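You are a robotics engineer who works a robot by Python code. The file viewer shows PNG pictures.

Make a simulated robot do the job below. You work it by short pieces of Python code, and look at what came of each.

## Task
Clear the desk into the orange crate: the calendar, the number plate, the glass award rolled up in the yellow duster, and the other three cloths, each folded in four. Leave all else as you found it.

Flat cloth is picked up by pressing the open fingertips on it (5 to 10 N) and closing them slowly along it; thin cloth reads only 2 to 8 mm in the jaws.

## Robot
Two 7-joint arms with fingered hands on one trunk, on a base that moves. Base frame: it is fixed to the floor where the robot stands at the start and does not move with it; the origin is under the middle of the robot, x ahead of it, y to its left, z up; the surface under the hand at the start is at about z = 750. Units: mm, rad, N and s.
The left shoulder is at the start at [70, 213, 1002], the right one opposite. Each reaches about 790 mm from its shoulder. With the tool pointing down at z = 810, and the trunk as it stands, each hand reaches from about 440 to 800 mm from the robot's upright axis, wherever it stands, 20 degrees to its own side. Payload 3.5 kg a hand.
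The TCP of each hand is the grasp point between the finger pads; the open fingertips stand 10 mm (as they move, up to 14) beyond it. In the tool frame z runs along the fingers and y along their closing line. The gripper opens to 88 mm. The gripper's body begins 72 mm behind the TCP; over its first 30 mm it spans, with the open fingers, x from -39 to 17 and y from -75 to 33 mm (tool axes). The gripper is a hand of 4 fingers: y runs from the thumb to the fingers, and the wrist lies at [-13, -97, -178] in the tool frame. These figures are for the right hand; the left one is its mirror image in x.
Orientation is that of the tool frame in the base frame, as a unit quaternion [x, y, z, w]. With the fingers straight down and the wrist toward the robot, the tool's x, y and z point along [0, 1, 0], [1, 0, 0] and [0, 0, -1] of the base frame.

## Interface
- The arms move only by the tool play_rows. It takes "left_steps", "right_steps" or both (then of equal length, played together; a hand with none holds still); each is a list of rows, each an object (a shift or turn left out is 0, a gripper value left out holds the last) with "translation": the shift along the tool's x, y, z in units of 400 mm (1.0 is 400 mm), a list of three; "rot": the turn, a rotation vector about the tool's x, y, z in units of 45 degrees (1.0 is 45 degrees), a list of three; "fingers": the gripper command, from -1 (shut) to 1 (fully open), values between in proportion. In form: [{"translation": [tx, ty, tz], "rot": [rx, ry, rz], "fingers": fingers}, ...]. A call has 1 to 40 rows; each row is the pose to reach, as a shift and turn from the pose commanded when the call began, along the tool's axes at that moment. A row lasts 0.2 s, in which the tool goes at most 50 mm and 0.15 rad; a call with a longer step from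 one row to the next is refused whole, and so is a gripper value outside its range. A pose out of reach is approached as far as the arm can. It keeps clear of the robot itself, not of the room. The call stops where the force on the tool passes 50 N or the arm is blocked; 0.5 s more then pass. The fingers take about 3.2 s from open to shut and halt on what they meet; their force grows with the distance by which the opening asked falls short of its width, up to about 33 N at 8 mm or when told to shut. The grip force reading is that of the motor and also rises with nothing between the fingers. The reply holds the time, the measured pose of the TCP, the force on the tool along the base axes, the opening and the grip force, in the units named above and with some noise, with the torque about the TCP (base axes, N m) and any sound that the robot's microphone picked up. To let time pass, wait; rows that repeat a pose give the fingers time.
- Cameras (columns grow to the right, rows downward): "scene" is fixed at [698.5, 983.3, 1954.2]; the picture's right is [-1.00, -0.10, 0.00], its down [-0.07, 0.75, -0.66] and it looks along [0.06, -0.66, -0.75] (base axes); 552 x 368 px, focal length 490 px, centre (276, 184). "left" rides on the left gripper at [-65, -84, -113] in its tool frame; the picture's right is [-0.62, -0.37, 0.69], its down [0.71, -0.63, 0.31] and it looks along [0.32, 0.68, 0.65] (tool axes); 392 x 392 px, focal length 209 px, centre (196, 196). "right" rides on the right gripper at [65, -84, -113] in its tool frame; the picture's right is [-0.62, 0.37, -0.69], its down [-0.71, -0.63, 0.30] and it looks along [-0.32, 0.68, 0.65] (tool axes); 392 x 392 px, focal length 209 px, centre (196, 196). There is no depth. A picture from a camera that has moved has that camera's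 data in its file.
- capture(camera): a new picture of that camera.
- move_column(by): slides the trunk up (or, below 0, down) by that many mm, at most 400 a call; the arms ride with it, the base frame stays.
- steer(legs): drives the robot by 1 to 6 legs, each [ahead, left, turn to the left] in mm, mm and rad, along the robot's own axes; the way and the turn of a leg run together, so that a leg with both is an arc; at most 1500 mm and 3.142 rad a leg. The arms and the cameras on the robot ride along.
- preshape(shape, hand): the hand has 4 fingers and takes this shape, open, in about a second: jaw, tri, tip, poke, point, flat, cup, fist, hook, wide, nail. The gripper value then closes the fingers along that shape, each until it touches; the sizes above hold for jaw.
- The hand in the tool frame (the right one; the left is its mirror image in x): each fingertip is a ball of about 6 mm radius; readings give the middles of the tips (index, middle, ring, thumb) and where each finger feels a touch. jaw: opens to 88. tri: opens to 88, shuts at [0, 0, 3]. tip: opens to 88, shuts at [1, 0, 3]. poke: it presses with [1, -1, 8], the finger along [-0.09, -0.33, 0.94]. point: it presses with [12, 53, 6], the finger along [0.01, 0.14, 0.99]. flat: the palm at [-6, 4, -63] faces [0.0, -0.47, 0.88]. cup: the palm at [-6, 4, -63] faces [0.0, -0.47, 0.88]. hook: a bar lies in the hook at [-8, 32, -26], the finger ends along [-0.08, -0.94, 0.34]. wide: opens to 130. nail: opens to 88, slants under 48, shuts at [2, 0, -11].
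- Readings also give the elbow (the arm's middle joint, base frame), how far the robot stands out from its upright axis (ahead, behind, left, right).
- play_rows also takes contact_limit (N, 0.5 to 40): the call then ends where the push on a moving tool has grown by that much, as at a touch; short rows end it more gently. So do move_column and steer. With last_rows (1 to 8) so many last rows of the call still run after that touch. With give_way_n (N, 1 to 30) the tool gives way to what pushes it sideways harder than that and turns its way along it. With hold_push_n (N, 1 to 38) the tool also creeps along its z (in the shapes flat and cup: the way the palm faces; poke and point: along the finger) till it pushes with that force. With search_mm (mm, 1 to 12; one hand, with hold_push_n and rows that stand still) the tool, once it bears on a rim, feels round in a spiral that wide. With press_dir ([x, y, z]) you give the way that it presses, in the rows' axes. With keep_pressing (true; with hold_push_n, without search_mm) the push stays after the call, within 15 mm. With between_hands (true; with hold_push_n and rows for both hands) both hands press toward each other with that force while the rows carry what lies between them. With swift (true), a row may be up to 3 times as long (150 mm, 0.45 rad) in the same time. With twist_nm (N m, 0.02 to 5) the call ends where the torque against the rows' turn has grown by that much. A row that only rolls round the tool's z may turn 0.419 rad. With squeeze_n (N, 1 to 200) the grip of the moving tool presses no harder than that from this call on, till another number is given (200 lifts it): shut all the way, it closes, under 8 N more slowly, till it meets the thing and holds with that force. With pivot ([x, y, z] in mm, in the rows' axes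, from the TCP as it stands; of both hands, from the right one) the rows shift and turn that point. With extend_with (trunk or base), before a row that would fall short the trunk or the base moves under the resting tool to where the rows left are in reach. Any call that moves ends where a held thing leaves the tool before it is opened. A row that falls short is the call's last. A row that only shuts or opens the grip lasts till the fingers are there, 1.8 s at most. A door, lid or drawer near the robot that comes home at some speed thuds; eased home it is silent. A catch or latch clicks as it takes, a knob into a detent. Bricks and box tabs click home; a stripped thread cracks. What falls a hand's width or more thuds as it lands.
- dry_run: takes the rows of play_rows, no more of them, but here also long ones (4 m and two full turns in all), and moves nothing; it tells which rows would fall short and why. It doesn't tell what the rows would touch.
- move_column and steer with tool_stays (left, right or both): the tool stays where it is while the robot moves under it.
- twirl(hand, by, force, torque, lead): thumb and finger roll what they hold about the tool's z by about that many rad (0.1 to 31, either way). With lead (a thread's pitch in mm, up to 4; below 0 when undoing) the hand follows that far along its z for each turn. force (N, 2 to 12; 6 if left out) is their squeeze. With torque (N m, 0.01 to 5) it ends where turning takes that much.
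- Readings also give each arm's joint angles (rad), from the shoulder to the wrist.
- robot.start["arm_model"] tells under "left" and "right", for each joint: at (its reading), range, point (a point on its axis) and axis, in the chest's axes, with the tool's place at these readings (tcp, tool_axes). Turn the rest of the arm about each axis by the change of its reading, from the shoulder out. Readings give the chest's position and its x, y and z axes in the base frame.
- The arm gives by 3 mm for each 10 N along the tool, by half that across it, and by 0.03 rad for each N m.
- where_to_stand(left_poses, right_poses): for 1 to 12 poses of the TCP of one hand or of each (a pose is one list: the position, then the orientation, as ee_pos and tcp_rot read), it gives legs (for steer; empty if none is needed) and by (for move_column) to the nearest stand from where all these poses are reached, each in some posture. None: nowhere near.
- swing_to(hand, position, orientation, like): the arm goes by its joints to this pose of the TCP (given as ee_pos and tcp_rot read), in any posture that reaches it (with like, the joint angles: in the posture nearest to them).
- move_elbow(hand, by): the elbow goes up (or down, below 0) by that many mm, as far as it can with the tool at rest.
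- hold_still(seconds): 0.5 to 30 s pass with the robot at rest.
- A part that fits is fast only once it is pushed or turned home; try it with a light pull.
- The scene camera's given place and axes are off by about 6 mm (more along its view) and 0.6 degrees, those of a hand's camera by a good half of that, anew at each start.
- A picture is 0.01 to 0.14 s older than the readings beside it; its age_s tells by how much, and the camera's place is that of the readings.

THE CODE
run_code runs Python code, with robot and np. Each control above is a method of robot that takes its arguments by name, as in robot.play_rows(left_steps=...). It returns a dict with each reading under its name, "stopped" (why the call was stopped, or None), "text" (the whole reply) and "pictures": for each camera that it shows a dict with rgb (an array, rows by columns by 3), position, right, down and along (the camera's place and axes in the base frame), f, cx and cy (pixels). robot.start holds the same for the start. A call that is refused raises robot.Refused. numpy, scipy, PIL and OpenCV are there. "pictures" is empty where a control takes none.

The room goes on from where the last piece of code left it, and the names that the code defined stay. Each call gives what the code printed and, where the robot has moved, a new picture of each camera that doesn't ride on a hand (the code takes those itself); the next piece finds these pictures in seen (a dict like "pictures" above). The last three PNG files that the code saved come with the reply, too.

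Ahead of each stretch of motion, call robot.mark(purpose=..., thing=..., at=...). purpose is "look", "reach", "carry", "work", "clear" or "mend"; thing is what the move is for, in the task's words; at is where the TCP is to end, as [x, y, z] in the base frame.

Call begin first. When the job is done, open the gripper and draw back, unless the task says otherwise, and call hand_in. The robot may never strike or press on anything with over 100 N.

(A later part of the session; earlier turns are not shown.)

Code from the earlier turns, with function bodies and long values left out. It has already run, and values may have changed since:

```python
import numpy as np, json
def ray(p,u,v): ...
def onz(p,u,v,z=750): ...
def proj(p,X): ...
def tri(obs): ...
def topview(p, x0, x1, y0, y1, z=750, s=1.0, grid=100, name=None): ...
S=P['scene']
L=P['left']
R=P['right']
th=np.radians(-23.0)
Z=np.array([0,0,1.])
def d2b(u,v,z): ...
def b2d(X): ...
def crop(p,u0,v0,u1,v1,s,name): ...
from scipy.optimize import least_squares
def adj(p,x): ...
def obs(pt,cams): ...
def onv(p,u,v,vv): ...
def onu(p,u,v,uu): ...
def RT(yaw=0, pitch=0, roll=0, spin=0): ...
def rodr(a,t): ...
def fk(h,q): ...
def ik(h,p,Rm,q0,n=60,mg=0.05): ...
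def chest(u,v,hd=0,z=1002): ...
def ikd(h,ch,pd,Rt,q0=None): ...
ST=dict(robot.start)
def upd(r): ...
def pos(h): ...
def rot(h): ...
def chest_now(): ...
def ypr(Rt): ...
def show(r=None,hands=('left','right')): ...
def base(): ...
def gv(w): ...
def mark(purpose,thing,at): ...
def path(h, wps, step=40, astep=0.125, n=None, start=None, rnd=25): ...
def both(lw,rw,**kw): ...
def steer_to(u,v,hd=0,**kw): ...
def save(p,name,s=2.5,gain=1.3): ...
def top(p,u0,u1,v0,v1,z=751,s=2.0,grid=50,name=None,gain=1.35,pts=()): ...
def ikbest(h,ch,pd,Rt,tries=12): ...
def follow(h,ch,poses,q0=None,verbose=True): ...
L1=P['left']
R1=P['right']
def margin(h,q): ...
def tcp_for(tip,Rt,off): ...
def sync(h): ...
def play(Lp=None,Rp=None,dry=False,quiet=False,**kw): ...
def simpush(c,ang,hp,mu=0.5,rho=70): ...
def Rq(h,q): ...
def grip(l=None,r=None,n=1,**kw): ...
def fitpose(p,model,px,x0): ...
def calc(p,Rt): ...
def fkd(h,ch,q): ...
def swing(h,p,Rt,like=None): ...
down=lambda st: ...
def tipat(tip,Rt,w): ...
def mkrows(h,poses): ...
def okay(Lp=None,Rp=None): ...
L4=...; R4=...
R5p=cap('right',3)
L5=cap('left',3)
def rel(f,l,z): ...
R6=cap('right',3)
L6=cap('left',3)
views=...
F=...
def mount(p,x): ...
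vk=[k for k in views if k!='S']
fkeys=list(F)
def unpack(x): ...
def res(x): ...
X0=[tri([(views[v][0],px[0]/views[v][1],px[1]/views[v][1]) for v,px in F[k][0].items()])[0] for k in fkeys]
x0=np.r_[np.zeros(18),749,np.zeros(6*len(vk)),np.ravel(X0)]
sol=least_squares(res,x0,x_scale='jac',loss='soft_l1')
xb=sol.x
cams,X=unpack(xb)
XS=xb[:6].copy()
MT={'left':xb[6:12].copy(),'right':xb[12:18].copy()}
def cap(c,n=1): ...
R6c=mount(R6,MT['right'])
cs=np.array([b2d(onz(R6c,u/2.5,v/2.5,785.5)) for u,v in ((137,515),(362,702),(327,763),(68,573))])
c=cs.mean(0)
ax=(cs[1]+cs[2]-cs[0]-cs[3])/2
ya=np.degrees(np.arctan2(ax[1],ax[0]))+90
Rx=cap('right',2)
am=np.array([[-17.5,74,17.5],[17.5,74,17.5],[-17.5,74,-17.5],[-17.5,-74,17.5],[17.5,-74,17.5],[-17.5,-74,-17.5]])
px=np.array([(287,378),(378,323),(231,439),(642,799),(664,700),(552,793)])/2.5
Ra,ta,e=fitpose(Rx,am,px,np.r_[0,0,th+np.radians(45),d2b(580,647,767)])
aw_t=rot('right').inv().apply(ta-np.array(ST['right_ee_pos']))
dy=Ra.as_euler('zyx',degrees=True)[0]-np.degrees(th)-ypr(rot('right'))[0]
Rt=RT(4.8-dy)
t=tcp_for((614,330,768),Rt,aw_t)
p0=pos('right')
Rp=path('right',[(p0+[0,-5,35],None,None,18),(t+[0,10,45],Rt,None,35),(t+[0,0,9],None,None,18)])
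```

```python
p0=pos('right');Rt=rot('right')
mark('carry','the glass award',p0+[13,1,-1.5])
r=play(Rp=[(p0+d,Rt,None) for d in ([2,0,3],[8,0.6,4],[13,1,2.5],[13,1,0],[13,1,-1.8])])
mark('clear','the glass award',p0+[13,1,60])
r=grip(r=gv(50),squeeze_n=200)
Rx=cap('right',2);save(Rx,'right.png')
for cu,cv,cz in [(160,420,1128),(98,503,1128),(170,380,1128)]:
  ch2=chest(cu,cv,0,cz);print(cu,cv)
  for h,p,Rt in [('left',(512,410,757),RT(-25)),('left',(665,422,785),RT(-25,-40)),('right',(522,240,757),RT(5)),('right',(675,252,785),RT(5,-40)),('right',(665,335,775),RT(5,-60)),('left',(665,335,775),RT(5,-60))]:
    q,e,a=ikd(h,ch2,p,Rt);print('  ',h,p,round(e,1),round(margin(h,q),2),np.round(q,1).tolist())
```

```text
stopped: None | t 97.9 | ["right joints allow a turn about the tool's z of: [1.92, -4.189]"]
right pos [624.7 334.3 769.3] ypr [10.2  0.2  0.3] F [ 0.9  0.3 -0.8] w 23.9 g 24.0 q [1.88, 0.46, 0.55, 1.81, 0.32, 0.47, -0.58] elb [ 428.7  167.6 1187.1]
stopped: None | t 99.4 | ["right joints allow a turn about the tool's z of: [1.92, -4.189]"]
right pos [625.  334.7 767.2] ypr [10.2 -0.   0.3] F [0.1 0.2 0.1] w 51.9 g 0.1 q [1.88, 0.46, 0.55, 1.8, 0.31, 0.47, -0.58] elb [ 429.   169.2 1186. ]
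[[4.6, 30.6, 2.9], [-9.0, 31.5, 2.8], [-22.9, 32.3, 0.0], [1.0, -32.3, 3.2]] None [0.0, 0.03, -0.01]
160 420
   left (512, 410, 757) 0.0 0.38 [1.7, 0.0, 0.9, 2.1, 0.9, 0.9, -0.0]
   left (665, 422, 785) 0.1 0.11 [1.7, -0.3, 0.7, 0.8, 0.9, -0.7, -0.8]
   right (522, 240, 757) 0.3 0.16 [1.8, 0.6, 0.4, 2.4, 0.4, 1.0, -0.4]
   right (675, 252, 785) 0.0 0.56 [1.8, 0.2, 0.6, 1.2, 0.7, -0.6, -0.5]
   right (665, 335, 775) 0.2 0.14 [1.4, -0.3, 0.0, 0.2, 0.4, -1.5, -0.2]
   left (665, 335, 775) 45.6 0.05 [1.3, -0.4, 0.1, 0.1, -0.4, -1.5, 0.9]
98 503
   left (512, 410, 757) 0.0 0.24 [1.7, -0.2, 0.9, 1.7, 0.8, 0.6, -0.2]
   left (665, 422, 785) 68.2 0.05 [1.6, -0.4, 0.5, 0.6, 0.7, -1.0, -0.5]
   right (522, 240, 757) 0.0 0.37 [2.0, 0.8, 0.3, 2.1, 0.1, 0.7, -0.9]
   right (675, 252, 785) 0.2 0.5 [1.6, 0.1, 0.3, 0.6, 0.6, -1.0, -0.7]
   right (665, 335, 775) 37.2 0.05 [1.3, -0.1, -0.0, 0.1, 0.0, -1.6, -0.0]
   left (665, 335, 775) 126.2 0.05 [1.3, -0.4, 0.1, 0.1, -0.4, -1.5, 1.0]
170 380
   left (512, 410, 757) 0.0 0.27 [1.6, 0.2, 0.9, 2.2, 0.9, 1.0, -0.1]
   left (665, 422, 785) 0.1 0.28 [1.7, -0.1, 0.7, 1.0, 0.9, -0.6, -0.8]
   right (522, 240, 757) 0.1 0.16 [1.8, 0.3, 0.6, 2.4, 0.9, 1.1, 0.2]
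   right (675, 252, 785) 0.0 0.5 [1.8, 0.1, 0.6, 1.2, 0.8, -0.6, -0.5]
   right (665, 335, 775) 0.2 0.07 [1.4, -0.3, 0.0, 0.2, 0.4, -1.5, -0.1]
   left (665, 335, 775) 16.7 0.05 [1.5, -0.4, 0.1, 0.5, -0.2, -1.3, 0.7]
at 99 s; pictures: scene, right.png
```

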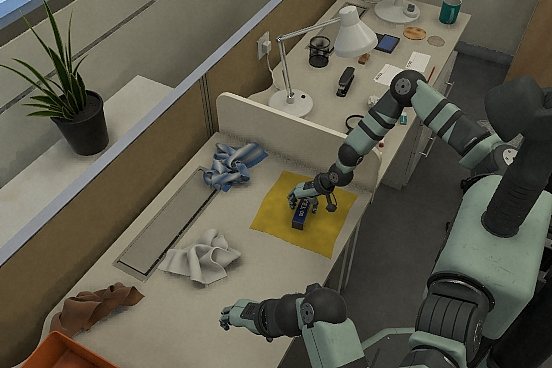

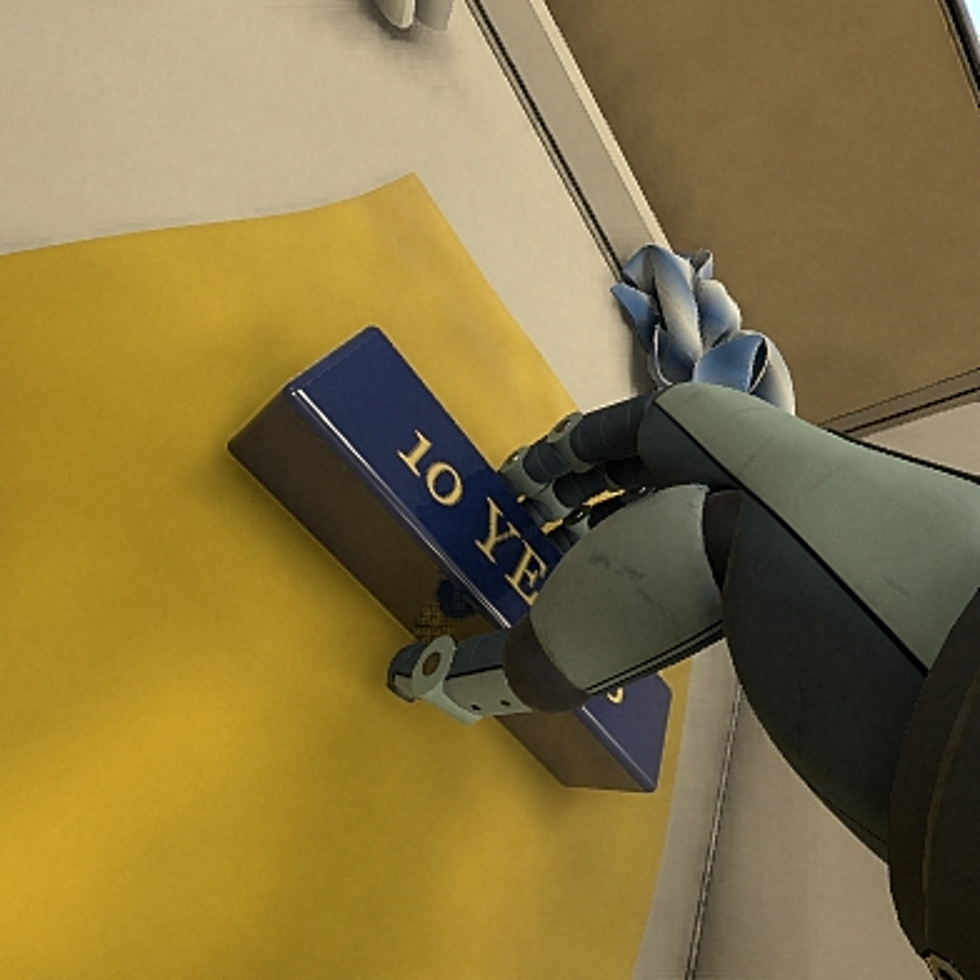

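```python
p0=pos('right')
Lp,Rp=both([((445,505,850),RT(-15),gv(22))],[(p0+[0,0,45],None,None,20),((455,322,845),RT(5),gv(22))])
if okay(Lp,Rp):
    mark('reach','the yellow duster',(525,240,845))
    r=play(Lp,Rp)
    r=steer_to(168,422,0)
    Rx=cap('right',2);Lx=cap('left',2);Sx=cap('scene',2)
    top(Rx,440,800,150,520,z=750,name='a.png',s=2.5);top(Lx,440,800,150,520,z=750,name='b.png',s=2.5)
```

```text
dry 12 left hand would fall short: row 4, 5, 6, 7, 8, 9, 10, 11, 12 (row 4: joint 4 at its end (1 is at the shoulder); short by 26.0 mm and 0.017 rad; another posture of the arm reaches the last pose; with extend_with the robot looks for a place from which the rows are in reach)
right hand would fall short: row 11, 12 (row 11: joint 4 at its end (1 is at the shoulder); short by 8.0 mm and 0.0 rad; the last pose is in reach with the trunk moved by 50.0 mm; with extend_with the robot looks for a place from which the rows are in reach)
left fingertips at the last pose, as now bent (base frame): [[635.0, 261.0, 845.0], [645.0, 273.0, 846.0], [653.0, 284.0, 849.0], [574.0, 317.0, 846.0]]
right fingertip
at 99 s; pictures: scene
```

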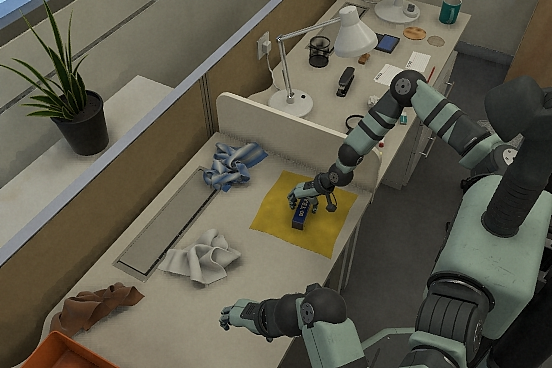

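```python
Lp,Rp=both([((520,680,900),RT(-10),gv(22)),((470,505,815),RT(-15))],[(p0+[0,0,45],None,None,20),((480,322,812),RT(5),gv(22))])
follow('left',chest_now(),Lp)
if okay(Lp,Rp):
    mark('reach','the yellow duster',(535,240,812))
    r=play(Lp,Rp)
    r=steer_to(155,422,0)
    Rx=cap('right',2);Lx=cap('left',2);Sx=cap('scene',2)
    top(Rx,440,800,150,520,z=750,name='a.png',s=2.5);top(Lx,440,800,150,520,z=750,name='b.png',s=2.5)
```

```text
worst 0.0 [1.89, -0.03, 0.96, 2.22, 1.11, 0.7, 0.38] elbow [ 451.5  680.2 1205.6]
dry 13 every row is in reach
left fingertips at the last pose, as now bent (base frame): [[658.0, 251.0, 810.0], [668.0, 263.0, 811.0], [676.0, 274.0, 814.0], [597.0, 307.0, 811.0]]
right fingertips at the last pose, as now bent (base frame): [[598.0, 104.0, 809.0], [594.0, 90.0, 809.0], [591.0, 77.0, 812.0], [537.0, 118.0, 809.0]]
stopped: None | t 103.2 | ["left joints allow a turn about the tool's z of: [0.175, -0.873]", "right joints allow a turn about the tool's z of: [0.0, 0.0]"]
left pos [470.2 505.3 814.3] ypr [-14.8   0.1   0.1] F [-0.1 -0.1 -0.1] w 21.3 g 0.0 q [1.89, -0.03, 0.96, 2.23, 1.14, 0.7, 0.4] elb [ 451.3  679.4 1203.9]
right pos [479.9 321.3 811.5] ypr [ 5.3  0.4 -0.2] F [0.2 0.4 0.2] w 20.9 g 0.0 q [2.07, 0.52, 0.49, 2.44, 0.6, 0.88, -0.17] elb [ 405.9  151.6 1231.9]
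stopped: None | t 104.9 | []
left pos [525.8 430.4 814.8] ypr [-14.4   0.1   0.1] F [-0.1 -0.1 -0.3] w 21.3 g 0.0 q [1.89, -0.03, 0.96, 2.23, 1.14, 0.7, 0.41] elb [ 506.4  603.7 1203.9]
right pos [536.9 246.9 812.2] ypr [5.6 0.2 0.1] F [0.1 0.4 0.2] w 20.9 g 0.1 q [2.07, 0.53, 0.49, 2.44, 0.59, 0.88, -0.18] elb [ 462.9   73.7 1232. ]
chest [ 154.6  422.7 1128.2] hd -0.0 [305.9, 330.0, -0.399] [-691.0, 149.0]
at 105 s; pictures: scene, a.png, b.png
```

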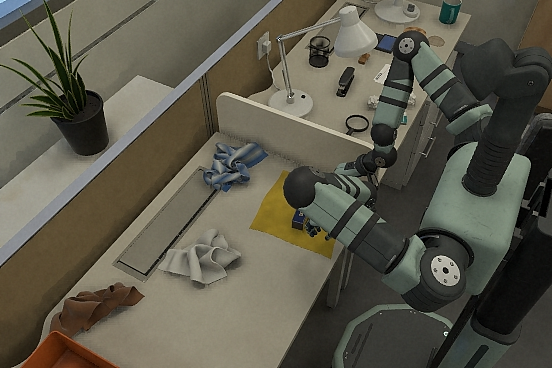

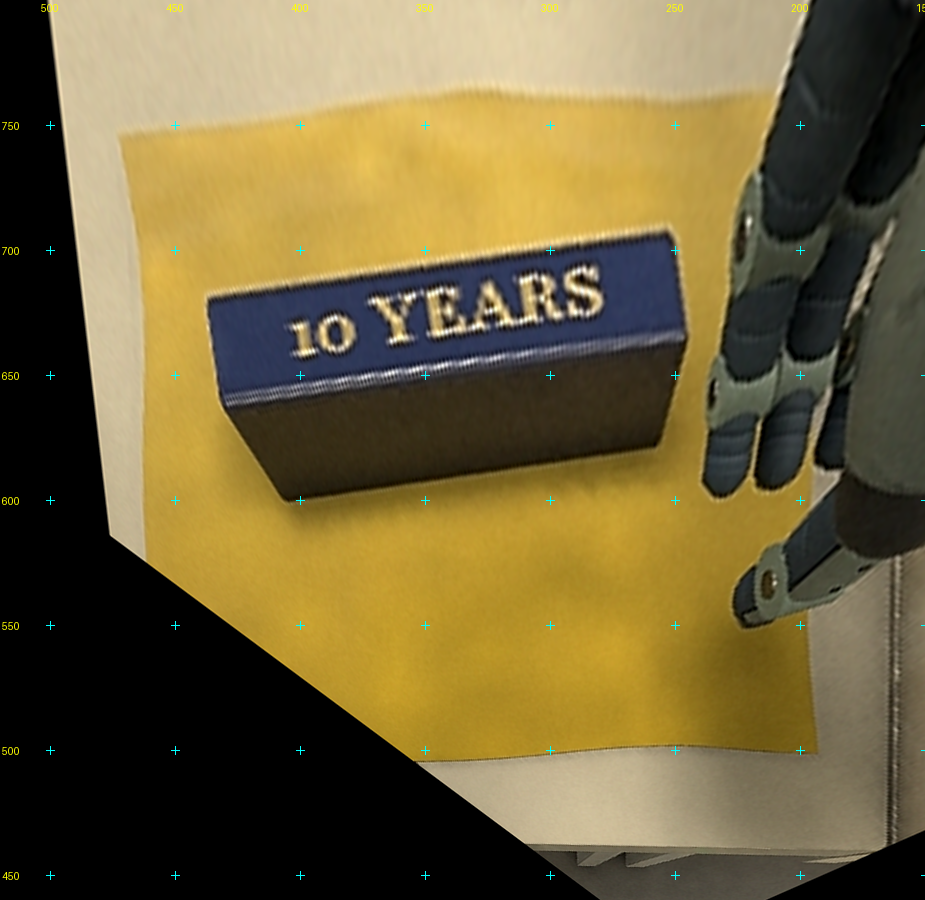

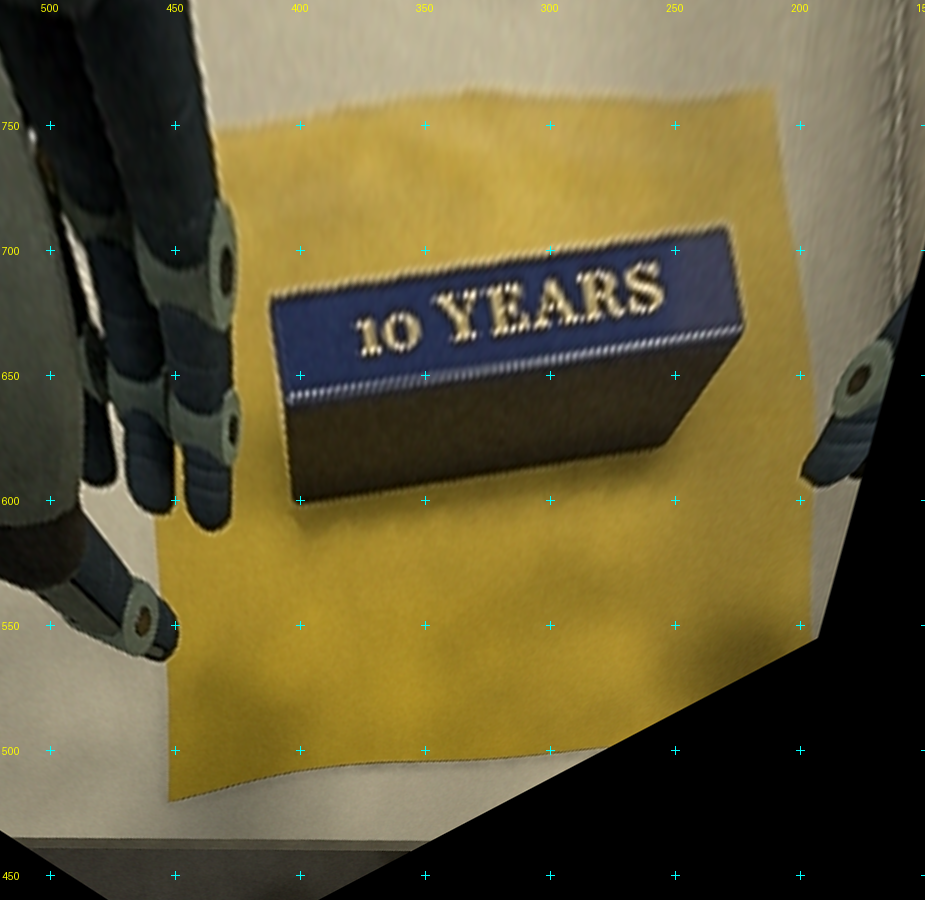

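```python
def yv(Rt):
    y=b2d(Rt.apply([0,1,0]));y[2]=0;return y/np.linalg.norm(y)
Rl=RT(-15);Rr=RT(5)
tl=np.array([497,414,0])+16.5*yv(Rl)+[0,0,760];tr_=np.array([508.5,240,0])+16.5*yv(Rr)+[0,0,760]
Lp,Rp=both([(tl+[0,0,4],Rl,None)],[(tr_+[0,0,4],Rr,None)],step=20)
if okay(Lp,Rp):
    mark('reach','the yellow duster',tr_)
    r=play(Lp,Rp)
    zl=pos('left');zr=pos('right')
    r=play([(zl,Rl,None)]*5,[(zr,Rr,None)]*5,hold_push_n=6)
    print(r.get('left_touch'),r.get('right_touch'))
    save(cap('left'),'left.png');save(cap('right'),'right.png')
```

```text
dry 5 every row is in reach
left fingertips at the last pose, as now bent (base frame): [[643.0, 162.0, 760.0], [651.0, 173.0, 761.0], [660.0, 184.0, 764.0], [618.0, 187.0, 761.0]]
right fingertips at the last pose, as now bent (base frame): [[596.0, 16.0, 761.0], [591.0, 3.0, 761.0], [588.0, -10.0, 764.0], [562.0, 22.0, 761.0]]
stopped: None | t 106.3 | ["left joints allow a turn about the tool's z of: [0.175, -0.698]", "right joints allow a turn about the tool's z of: [0.0, 0.0]"]
left pos [513.7 410.3 763.9] ypr [-15.   -0.    0.3] F [-0.2 -0.4 -0.3] w 21.3 g 0.0 q [1.74, -0.16, 0.88, 2.1, 1.12, 0.79, 0.43] elb [ 508.6  567.8 1158.9]
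right pos [525.1 241.2 764.1] ypr [5.  0.2 0. ] F [0.2 0.2 0.2] w 20.9 g 0.0 q [1.88, 0.57, 0.44, 2.36, 0.39, 1.01, -0.39] elb [ 472.3   62.4 1181.9]
stopped: None | t 107.8 | ["left joints allow a turn about the tool's z of: [0.175, -0.698]", "right joints allow a turn about the tool's z of: [0.0, 0.0]"]
left pos [513.6 410.5 756.7] ypr [-15.   -0.1  -0.5] F [-1.2  0.   9.8] w 21.8 g 0.0 q [1.72, -0.14, 0.86, 2.09, 1.07, 0.81, 0.38] elb [ 509.7  572.6 1154. ]
right pos [524.9 241.6 760.4] ypr [ 5.  -0.2 -0.1] F [0.8 0.2 4.6] w 22.5 g 0.0 q [1.87, 0.56, 0.44, 2.35, 0.39, 1.0, -0.39] elb [ 473.7   64.2 1179.8]
None None
at 108 s; pictures: scene, left.png, right.png
```

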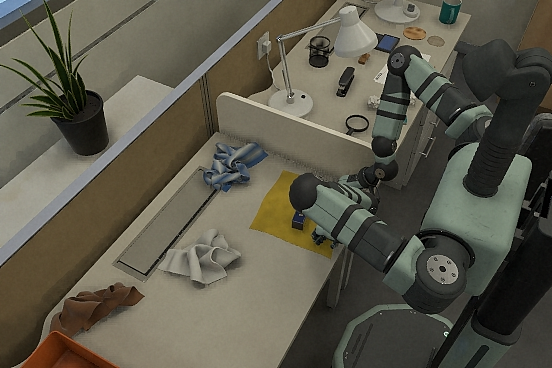

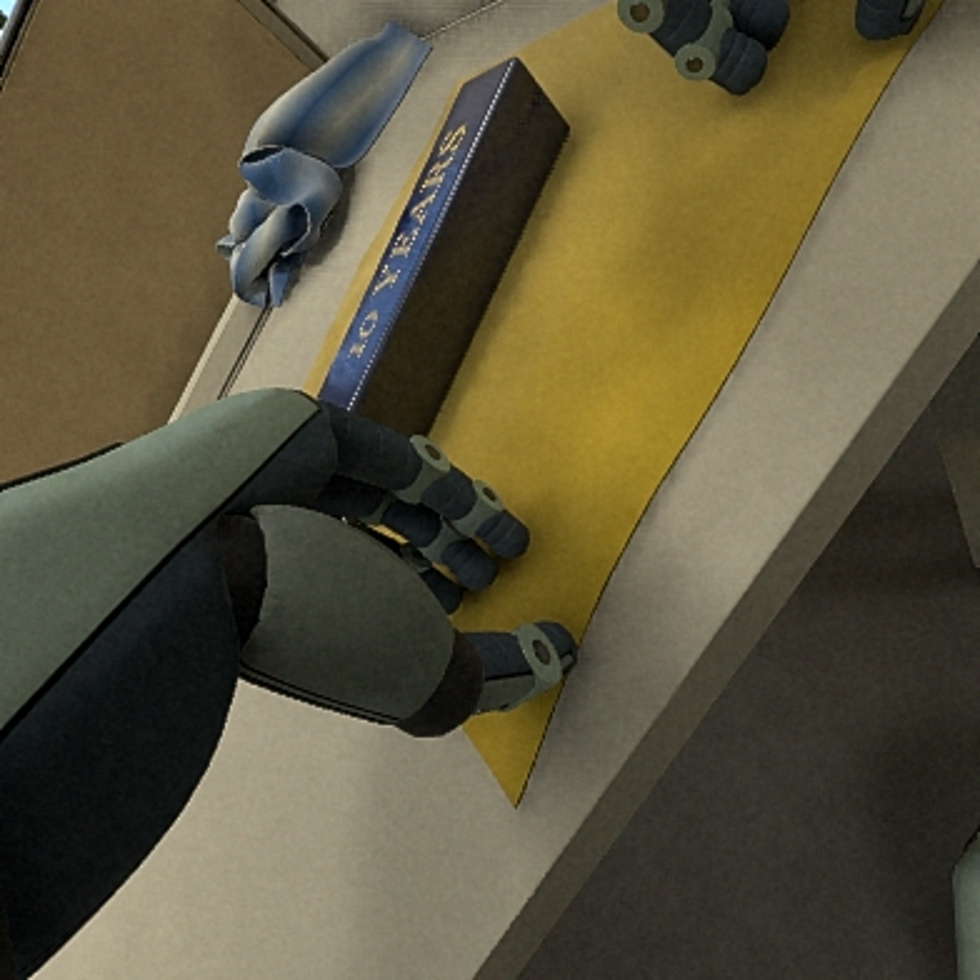

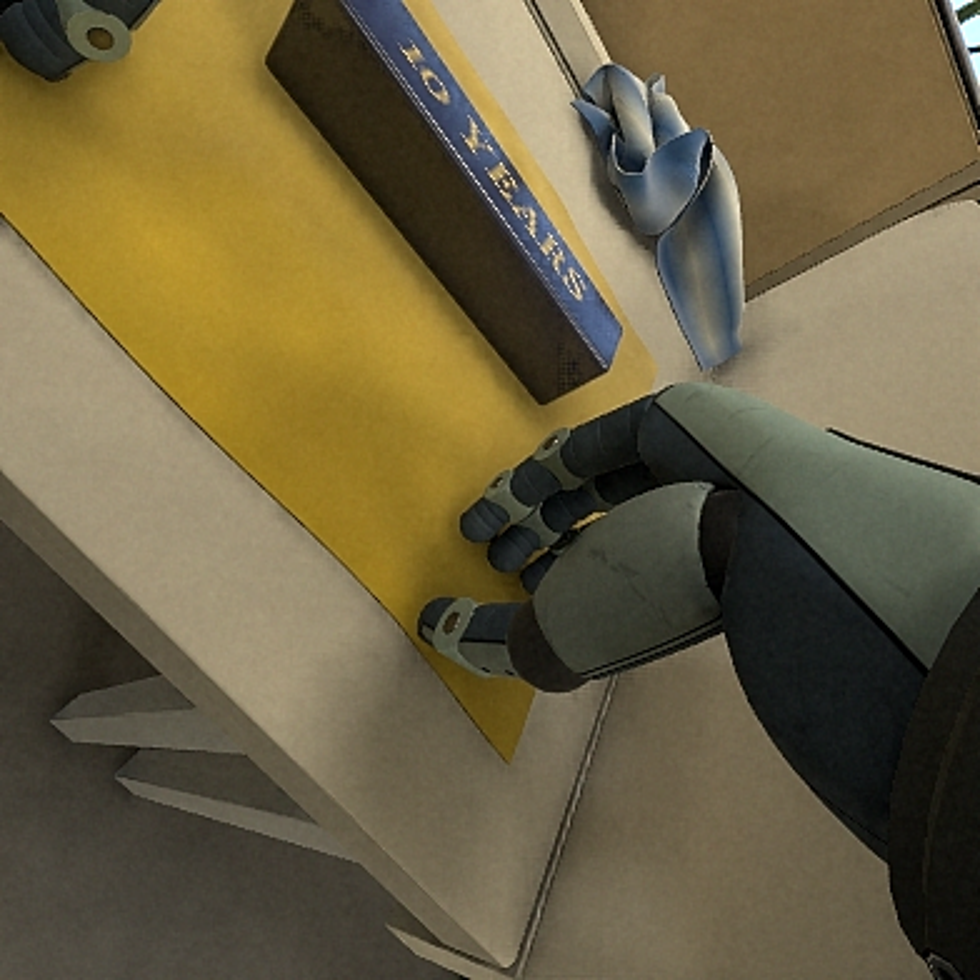

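```python
def pinch(hs,dy=0.0,push=6,n=None,extra=3):
    a={}
    w0={h:ST[h+'_gripper_width'] for h in hs}
    n=n or int(np.ceil(max(w0.values())/4.0))
    for h in hs:
        d=dy[h] if isinstance(dy,dict) else dy
        a[h+'_steps']=[{'translation':[0,d*min(1,(i+1)/n)/400,0],'fingers':gv(w0[h]*max(0,1-(i+1)/n))} for i in range(n+extra)]
    r=upd(robot.play_rows(**a,hold_push_n=push));show(r,hs)
    for h in hs: print(r[h+'_fingertips'],r.get(h+'_touch'))
    return r
mark('work','the yellow duster',pos('right'))
r=pinch(['left','right'],dy=8)
Lx=cap('left');Rx=cap('right');crop(Lx,130,150,290,330,5,'a.png');crop(Rx,110,150,270,330,5,'b.png')
```

```text
stopped: stopped in row 7 (right hand): the held thing left the tool; the commanded pose is now the measured one | t 109.8 | ["left joints allow a turn about the tool's z of: [2.793, -0.698]", "right joints allow a turn about the tool's z of: [0.0, 0.0]", 'stopped in row 7 (right hand): the held thing left the tool; the commanded pose is now the measured one']
left pos [520.8 408.  757.3] ypr [-15.    0.1  -0.4] F [-0.3 -0.2  2.3] w 0.0 g 19.4 q [1.73, -0.13, 0.86, 2.07, 1.04, 0.8, 0.35] elb [ 510.   575.  1155.9]
right pos [532.6 241.9 759.7] ypr [ 5.  -0.1 -0.1] F [ 0.2 -0.   7.7] w 0.0 g 0.0 q [1.88, 0.56, 0.45, 2.33, 0.39, 0.98, -0.39] elb [ 474.2   65.5 1180.9]
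[[-5.1, 2.2, 3.7], [8.9, 1.4, 4.3], [23.3, -0.8, 0.0], [1.5, -4.2, 4.1]] None
[[6.2, 3.4, 2.8], [-9.6, 1.6, 3.6], [-23.1, -0.7, 1.6], [-1.1, 7.5, -1.3]] None
at 110 s; pictures: scene, a.png, b.png
```

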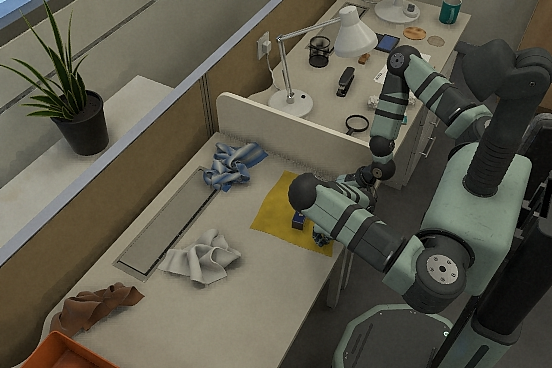

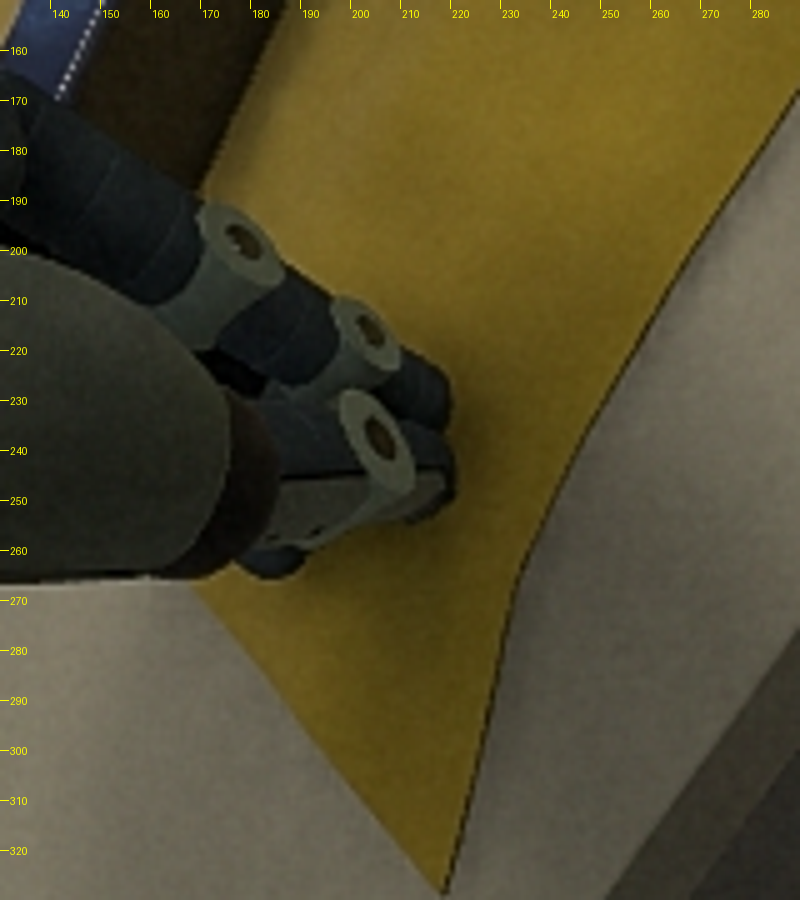

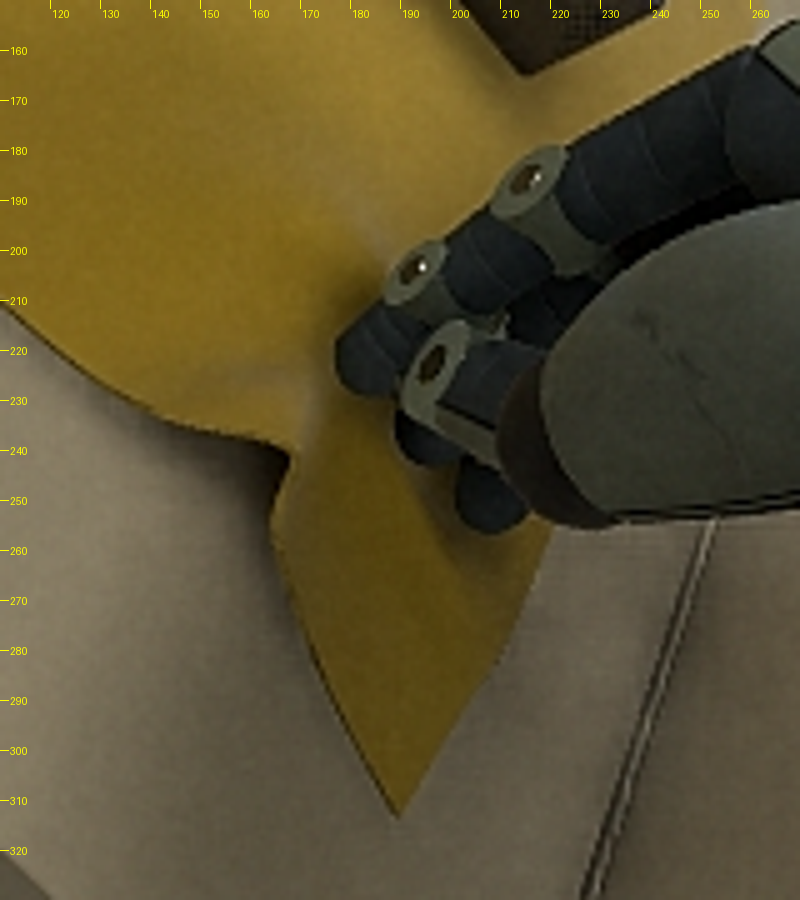

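```python
pl=pos('left');pr=pos('right')
Rl=RT(-85);tl=np.array([507,323,760.])
Lp,Rp=both([(pl+[0,0,22],None,gv(54),10),(tl+[0,10,28],Rl),(tl+[0,0,14],None,None,15)],[(pr+[3,0,22],None,gv(50),10),((590,215,900),RT(0),None),((600,195,1000),None)])
Rp=path('right',[(pr+[3,0,22],None,gv(50),10),((590,215,900),RT(0),None),((600,195,1000),None)])
Lp=[(pl+[0,0,6],rot('left'),gv(54)),(pl+[0,0,14],rot('left'),None)]+path('left',[(pl+[0,0,24],None,None,10),(tl+[0,10,28],Rl),(tl+[0,0,14],None,None,15)],start=(pl+[0,0,14],rot('left')))
if okay(Lp,Rp):
    mark('mend','the yellow duster',tl)
    r=play(Lp,Rp,squeeze_n=14)
    print(ST['left_fingertips'],ST['right_fingertips'])
    Rx=cap('right',2);Lx=cap('left',2)
    top(Rx,440,800,150,520,z=750,name='a.png',s=2.5);top(Lx,440,800,150,520,z=750,name='b.png',s=2.5,pts=[b2d(np.array(ST['left_ee_pos'])+rot('left').apply(x)) for x in ST['left_fingertips']])
```

```text
dry 16 every row is in reach
left fingertips at the last pose, as now bent (base frame): [[586.0, 102.0, 770.0], [601.0, 99.0, 770.0], [615.0, 95.0, 773.0], [590.0, 94.0, 773.0]]
right fingertips at the last pose, as now bent (base frame): [[630.0, -50.0, 996.0], [621.0, -60.0, 999.0], [620.0, -76.0, 998.0], [644.0, -64.0, 1002.0]]
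stopped: None | t 115.4 | ["left joints allow a turn about the tool's z of: [1.396, -1.396]", "right joints allow a turn about the tool's z of: [3.491, -3.491]"]
left pos [506.7 323.3 772.9] ypr [-84.9  -0.1  -0.2] F [-0.3 -0.1 -0.2] w 54.0 g 0.1 q [1.79, 0.0, 0.77, 1.85, 0.12, 0.16, -1.33] elb [ 514.   616.8 1173. ]
right pos [601.8 194.9 998.2] ypr [ 0.3 -0.2  0.1] F [ 0.4  0.5 -0.1] w 49.3 g 0.0 q [2.77, 0.7, 0.5, 2.31, 0.78, 0.1, -0.23] elb [ 331.1   30.9 1336.8]
[[-5.3, 32.7, 2.8], [9.5, 33.0, 2.8], [22.7, 32.9, 0.2], [0.1, -33.8, 2.7]] [[5.7, 30.9, 3.1], [-8.9, 31.2, 3.3], [-22.9, 30.8, 0.1], [-0.6, -31.7, 2.1]]
at 115 s; pictures: scene, a.png, b.png
```

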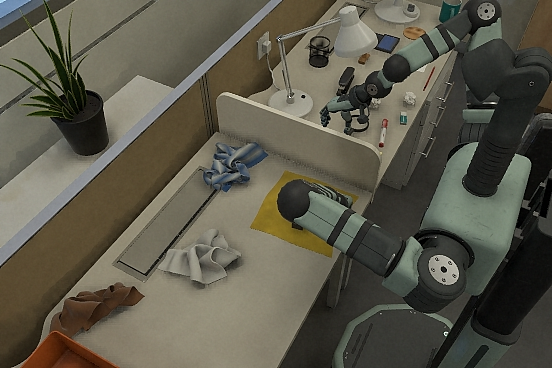

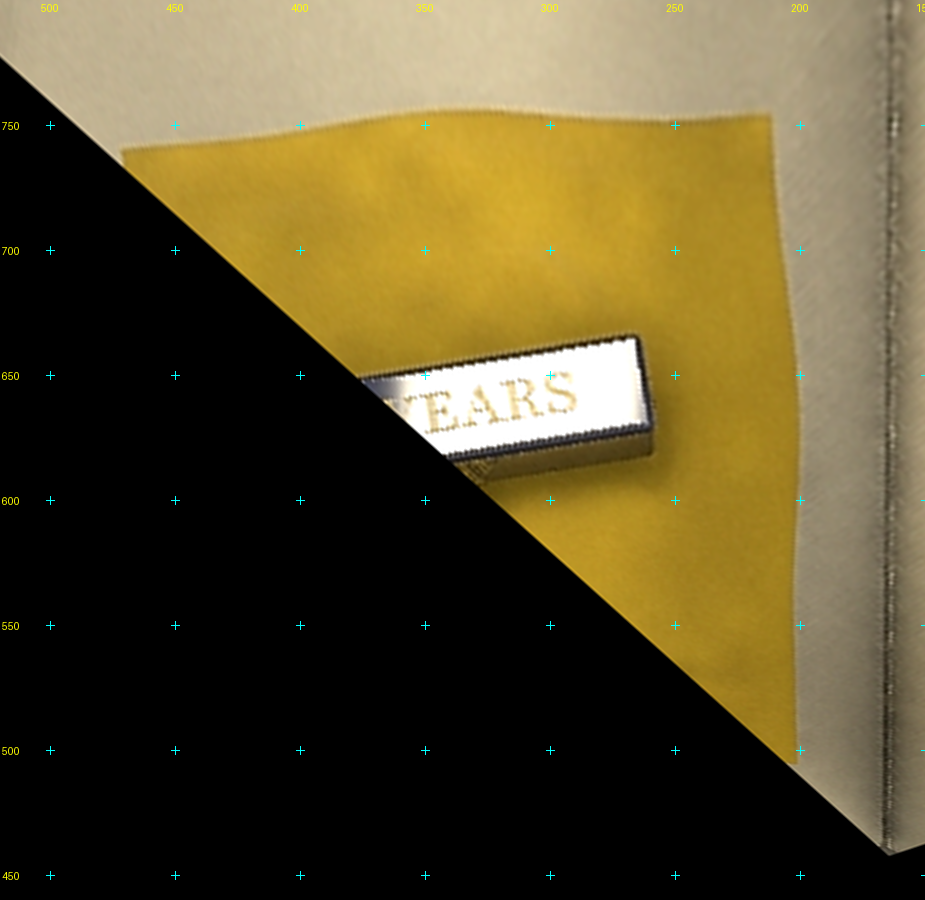

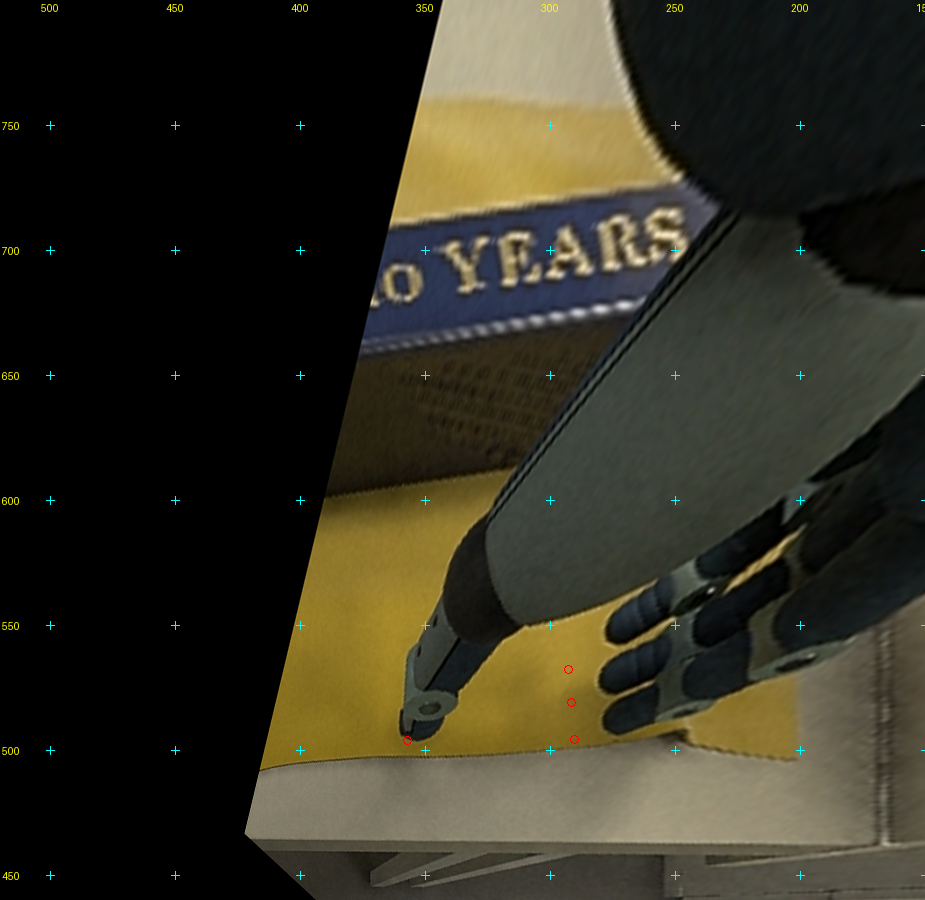

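```python
def pinch(hs,dy=0.0,push=7,rate=4.0,pre=4,extra=2,squeeze=14,wend=0):
    a={}
    w0={h:ST[h+'_gripper_width'] for h in hs}
    n=int(np.ceil(max(w0.values())/rate))
    for h in hs:
        d=dy[h] if isinstance(dy,dict) else dy
        a[h+'_steps']=[{'translation':[0,0,0]}]*pre+[{'translation':[0,d*min(1,(i+1)/n)/400,0],'fingers':gv(wend+(w0[h]-wend)*max(0,1-(i+1)/n))} for i in range(n+extra)]
    r=upd(robot.play_rows(**a,hold_push_n=push,squeeze_n=squeeze));show(r,hs)
    for h in hs: print(r[h+'_fingertips'],r.get(h+'_touch'))
    return r
tl=np.array([509,323,760.])
mark('work','the yellow duster',tl)
r=play([(tl+[0,0,5],Rl,None),(tl+[0,0,0],Rl,None)])
r=pinch(['left'])
Lx=cap('left',2);save(Lx,'left.png')
```

```text
stopped: None | t 116.2 | ["left joints allow a turn about the tool's z of: [1.396, -1.396]"]
left pos [509.3 322.5 759.9] ypr [-84.8   0.1   0.4] F [-0.3 -0.2 -0.3] w 54.0 g 0.1 q [1.76, -0.01, 0.74, 1.82, 0.1, 0.17, -1.36] elb [ 515.1  614.  1162.9]
stopped: None | t 123.4 | ["left joints allow a turn about the tool's z of: [1.396, -1.396]"]
left pos [509.4 321.5 754.7] ypr [-84.9   0.4   0.4] F [ 0.3 -0.1  6.2] w 8.3 g 13.9 q [1.74, -0.02, 0.74, 1.81, 0.09, 0.17, -1.37] elb [ 515.8  612.2 1158. ]
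[[-4.2, 8.8, 2.2], [9.8, 9.2, 2.3], [23.0, 5.8, 0.7], [-0.3, -2.2, 0.3]] None
at 123 s; pictures: scene, left.png
```

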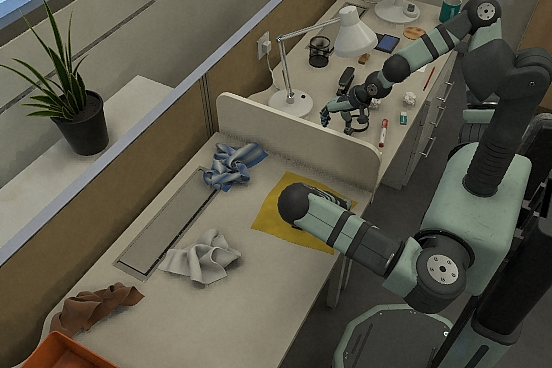

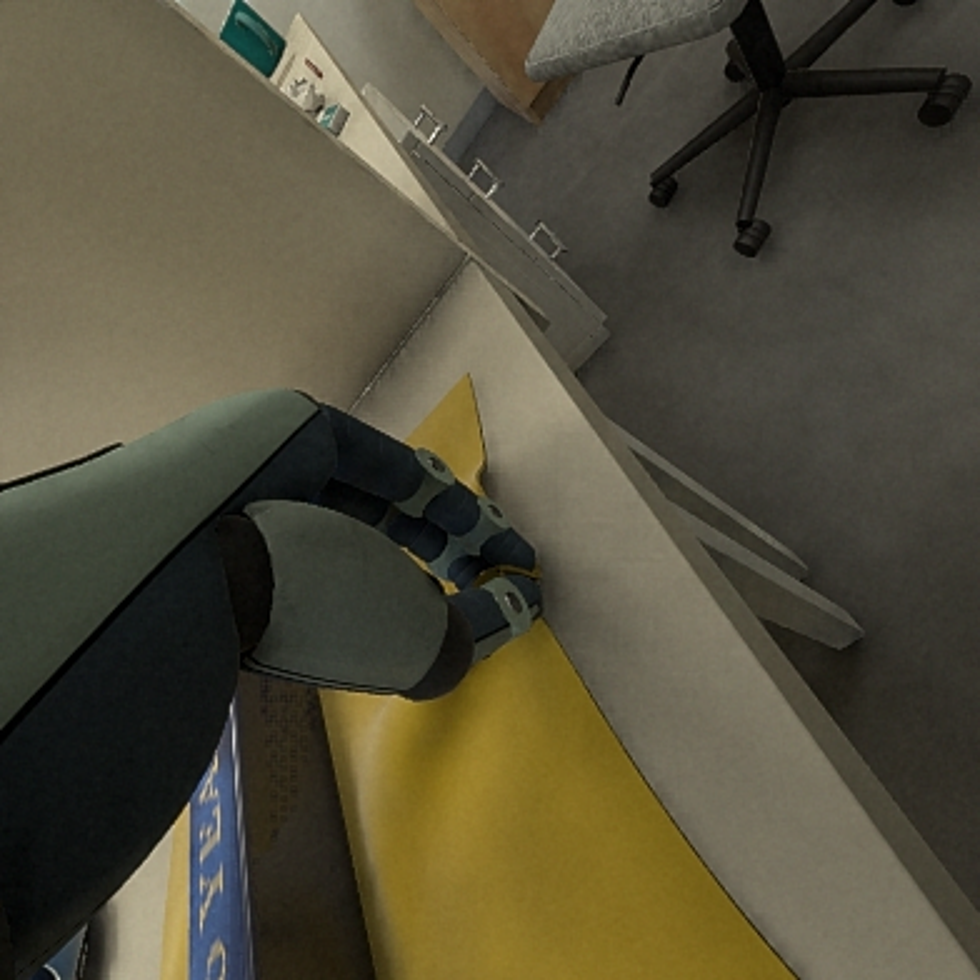

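```python
n8=np.array([np.cos(np.radians(8)),np.sin(np.radians(8)),0]);h0=np.array([610,334,750.])
def fp(s,z): return h0+n8*s+Z*z
wp=[(fp(-97,22),None,None,8),(fp(-80,55),RT(-84,0,-5),None,15),(fp(-45,87),RT(-83,0,-15),None,18),(fp(5,98),RT(-82,0,-25),None,18)]
Lp=path('left',wp,rnd=20)
if okay(Lp):
    mark('work','the yellow duster',wp[-1][0])
    r=play(Lp)
    print(ST['left_fingertips'])
    Lx=cap('left',2);save(Lx,'left.png');Rx=cap('right',2);save(Rx,'right.png');crop(cap('scene',3),220,140,380,290,6,'a.png')
```

```text
left cmd off [-0.5  1.1 -2.7]
dry 12 every row is in reach
left fingertips at the last pose, as now bent (base frame): [[690.0, 60.0, 848.0], [702.0, 57.0, 842.0], [715.0, 56.0, 837.0], [698.0, 69.0, 847.0]]
left cmd off [-0.5  1.1 -2.7]
stopped: None | t 126.3 | ["left joints allow a turn about the tool's z of: [0.698, -1.745]"]
left pos [614.9 334.9 847.2] ypr [-82.3  -0.4 -25.4] F [-0.9 -0.2 -1.9] w 4.9 g 13.6 q [1.75, 0.04, 0.83, 1.21, 0.1, -0.78, -1.13] elb [ 515.8  627.5 1162. ]
[[-6.2, 7.2, 3.4], [9.7, 9.2, 3.4], [23.2, 3.8, -0.3], [0.5, -1.2, 0.4]]
at 126 s; pictures: scene, left.png, right.png, a.png
```

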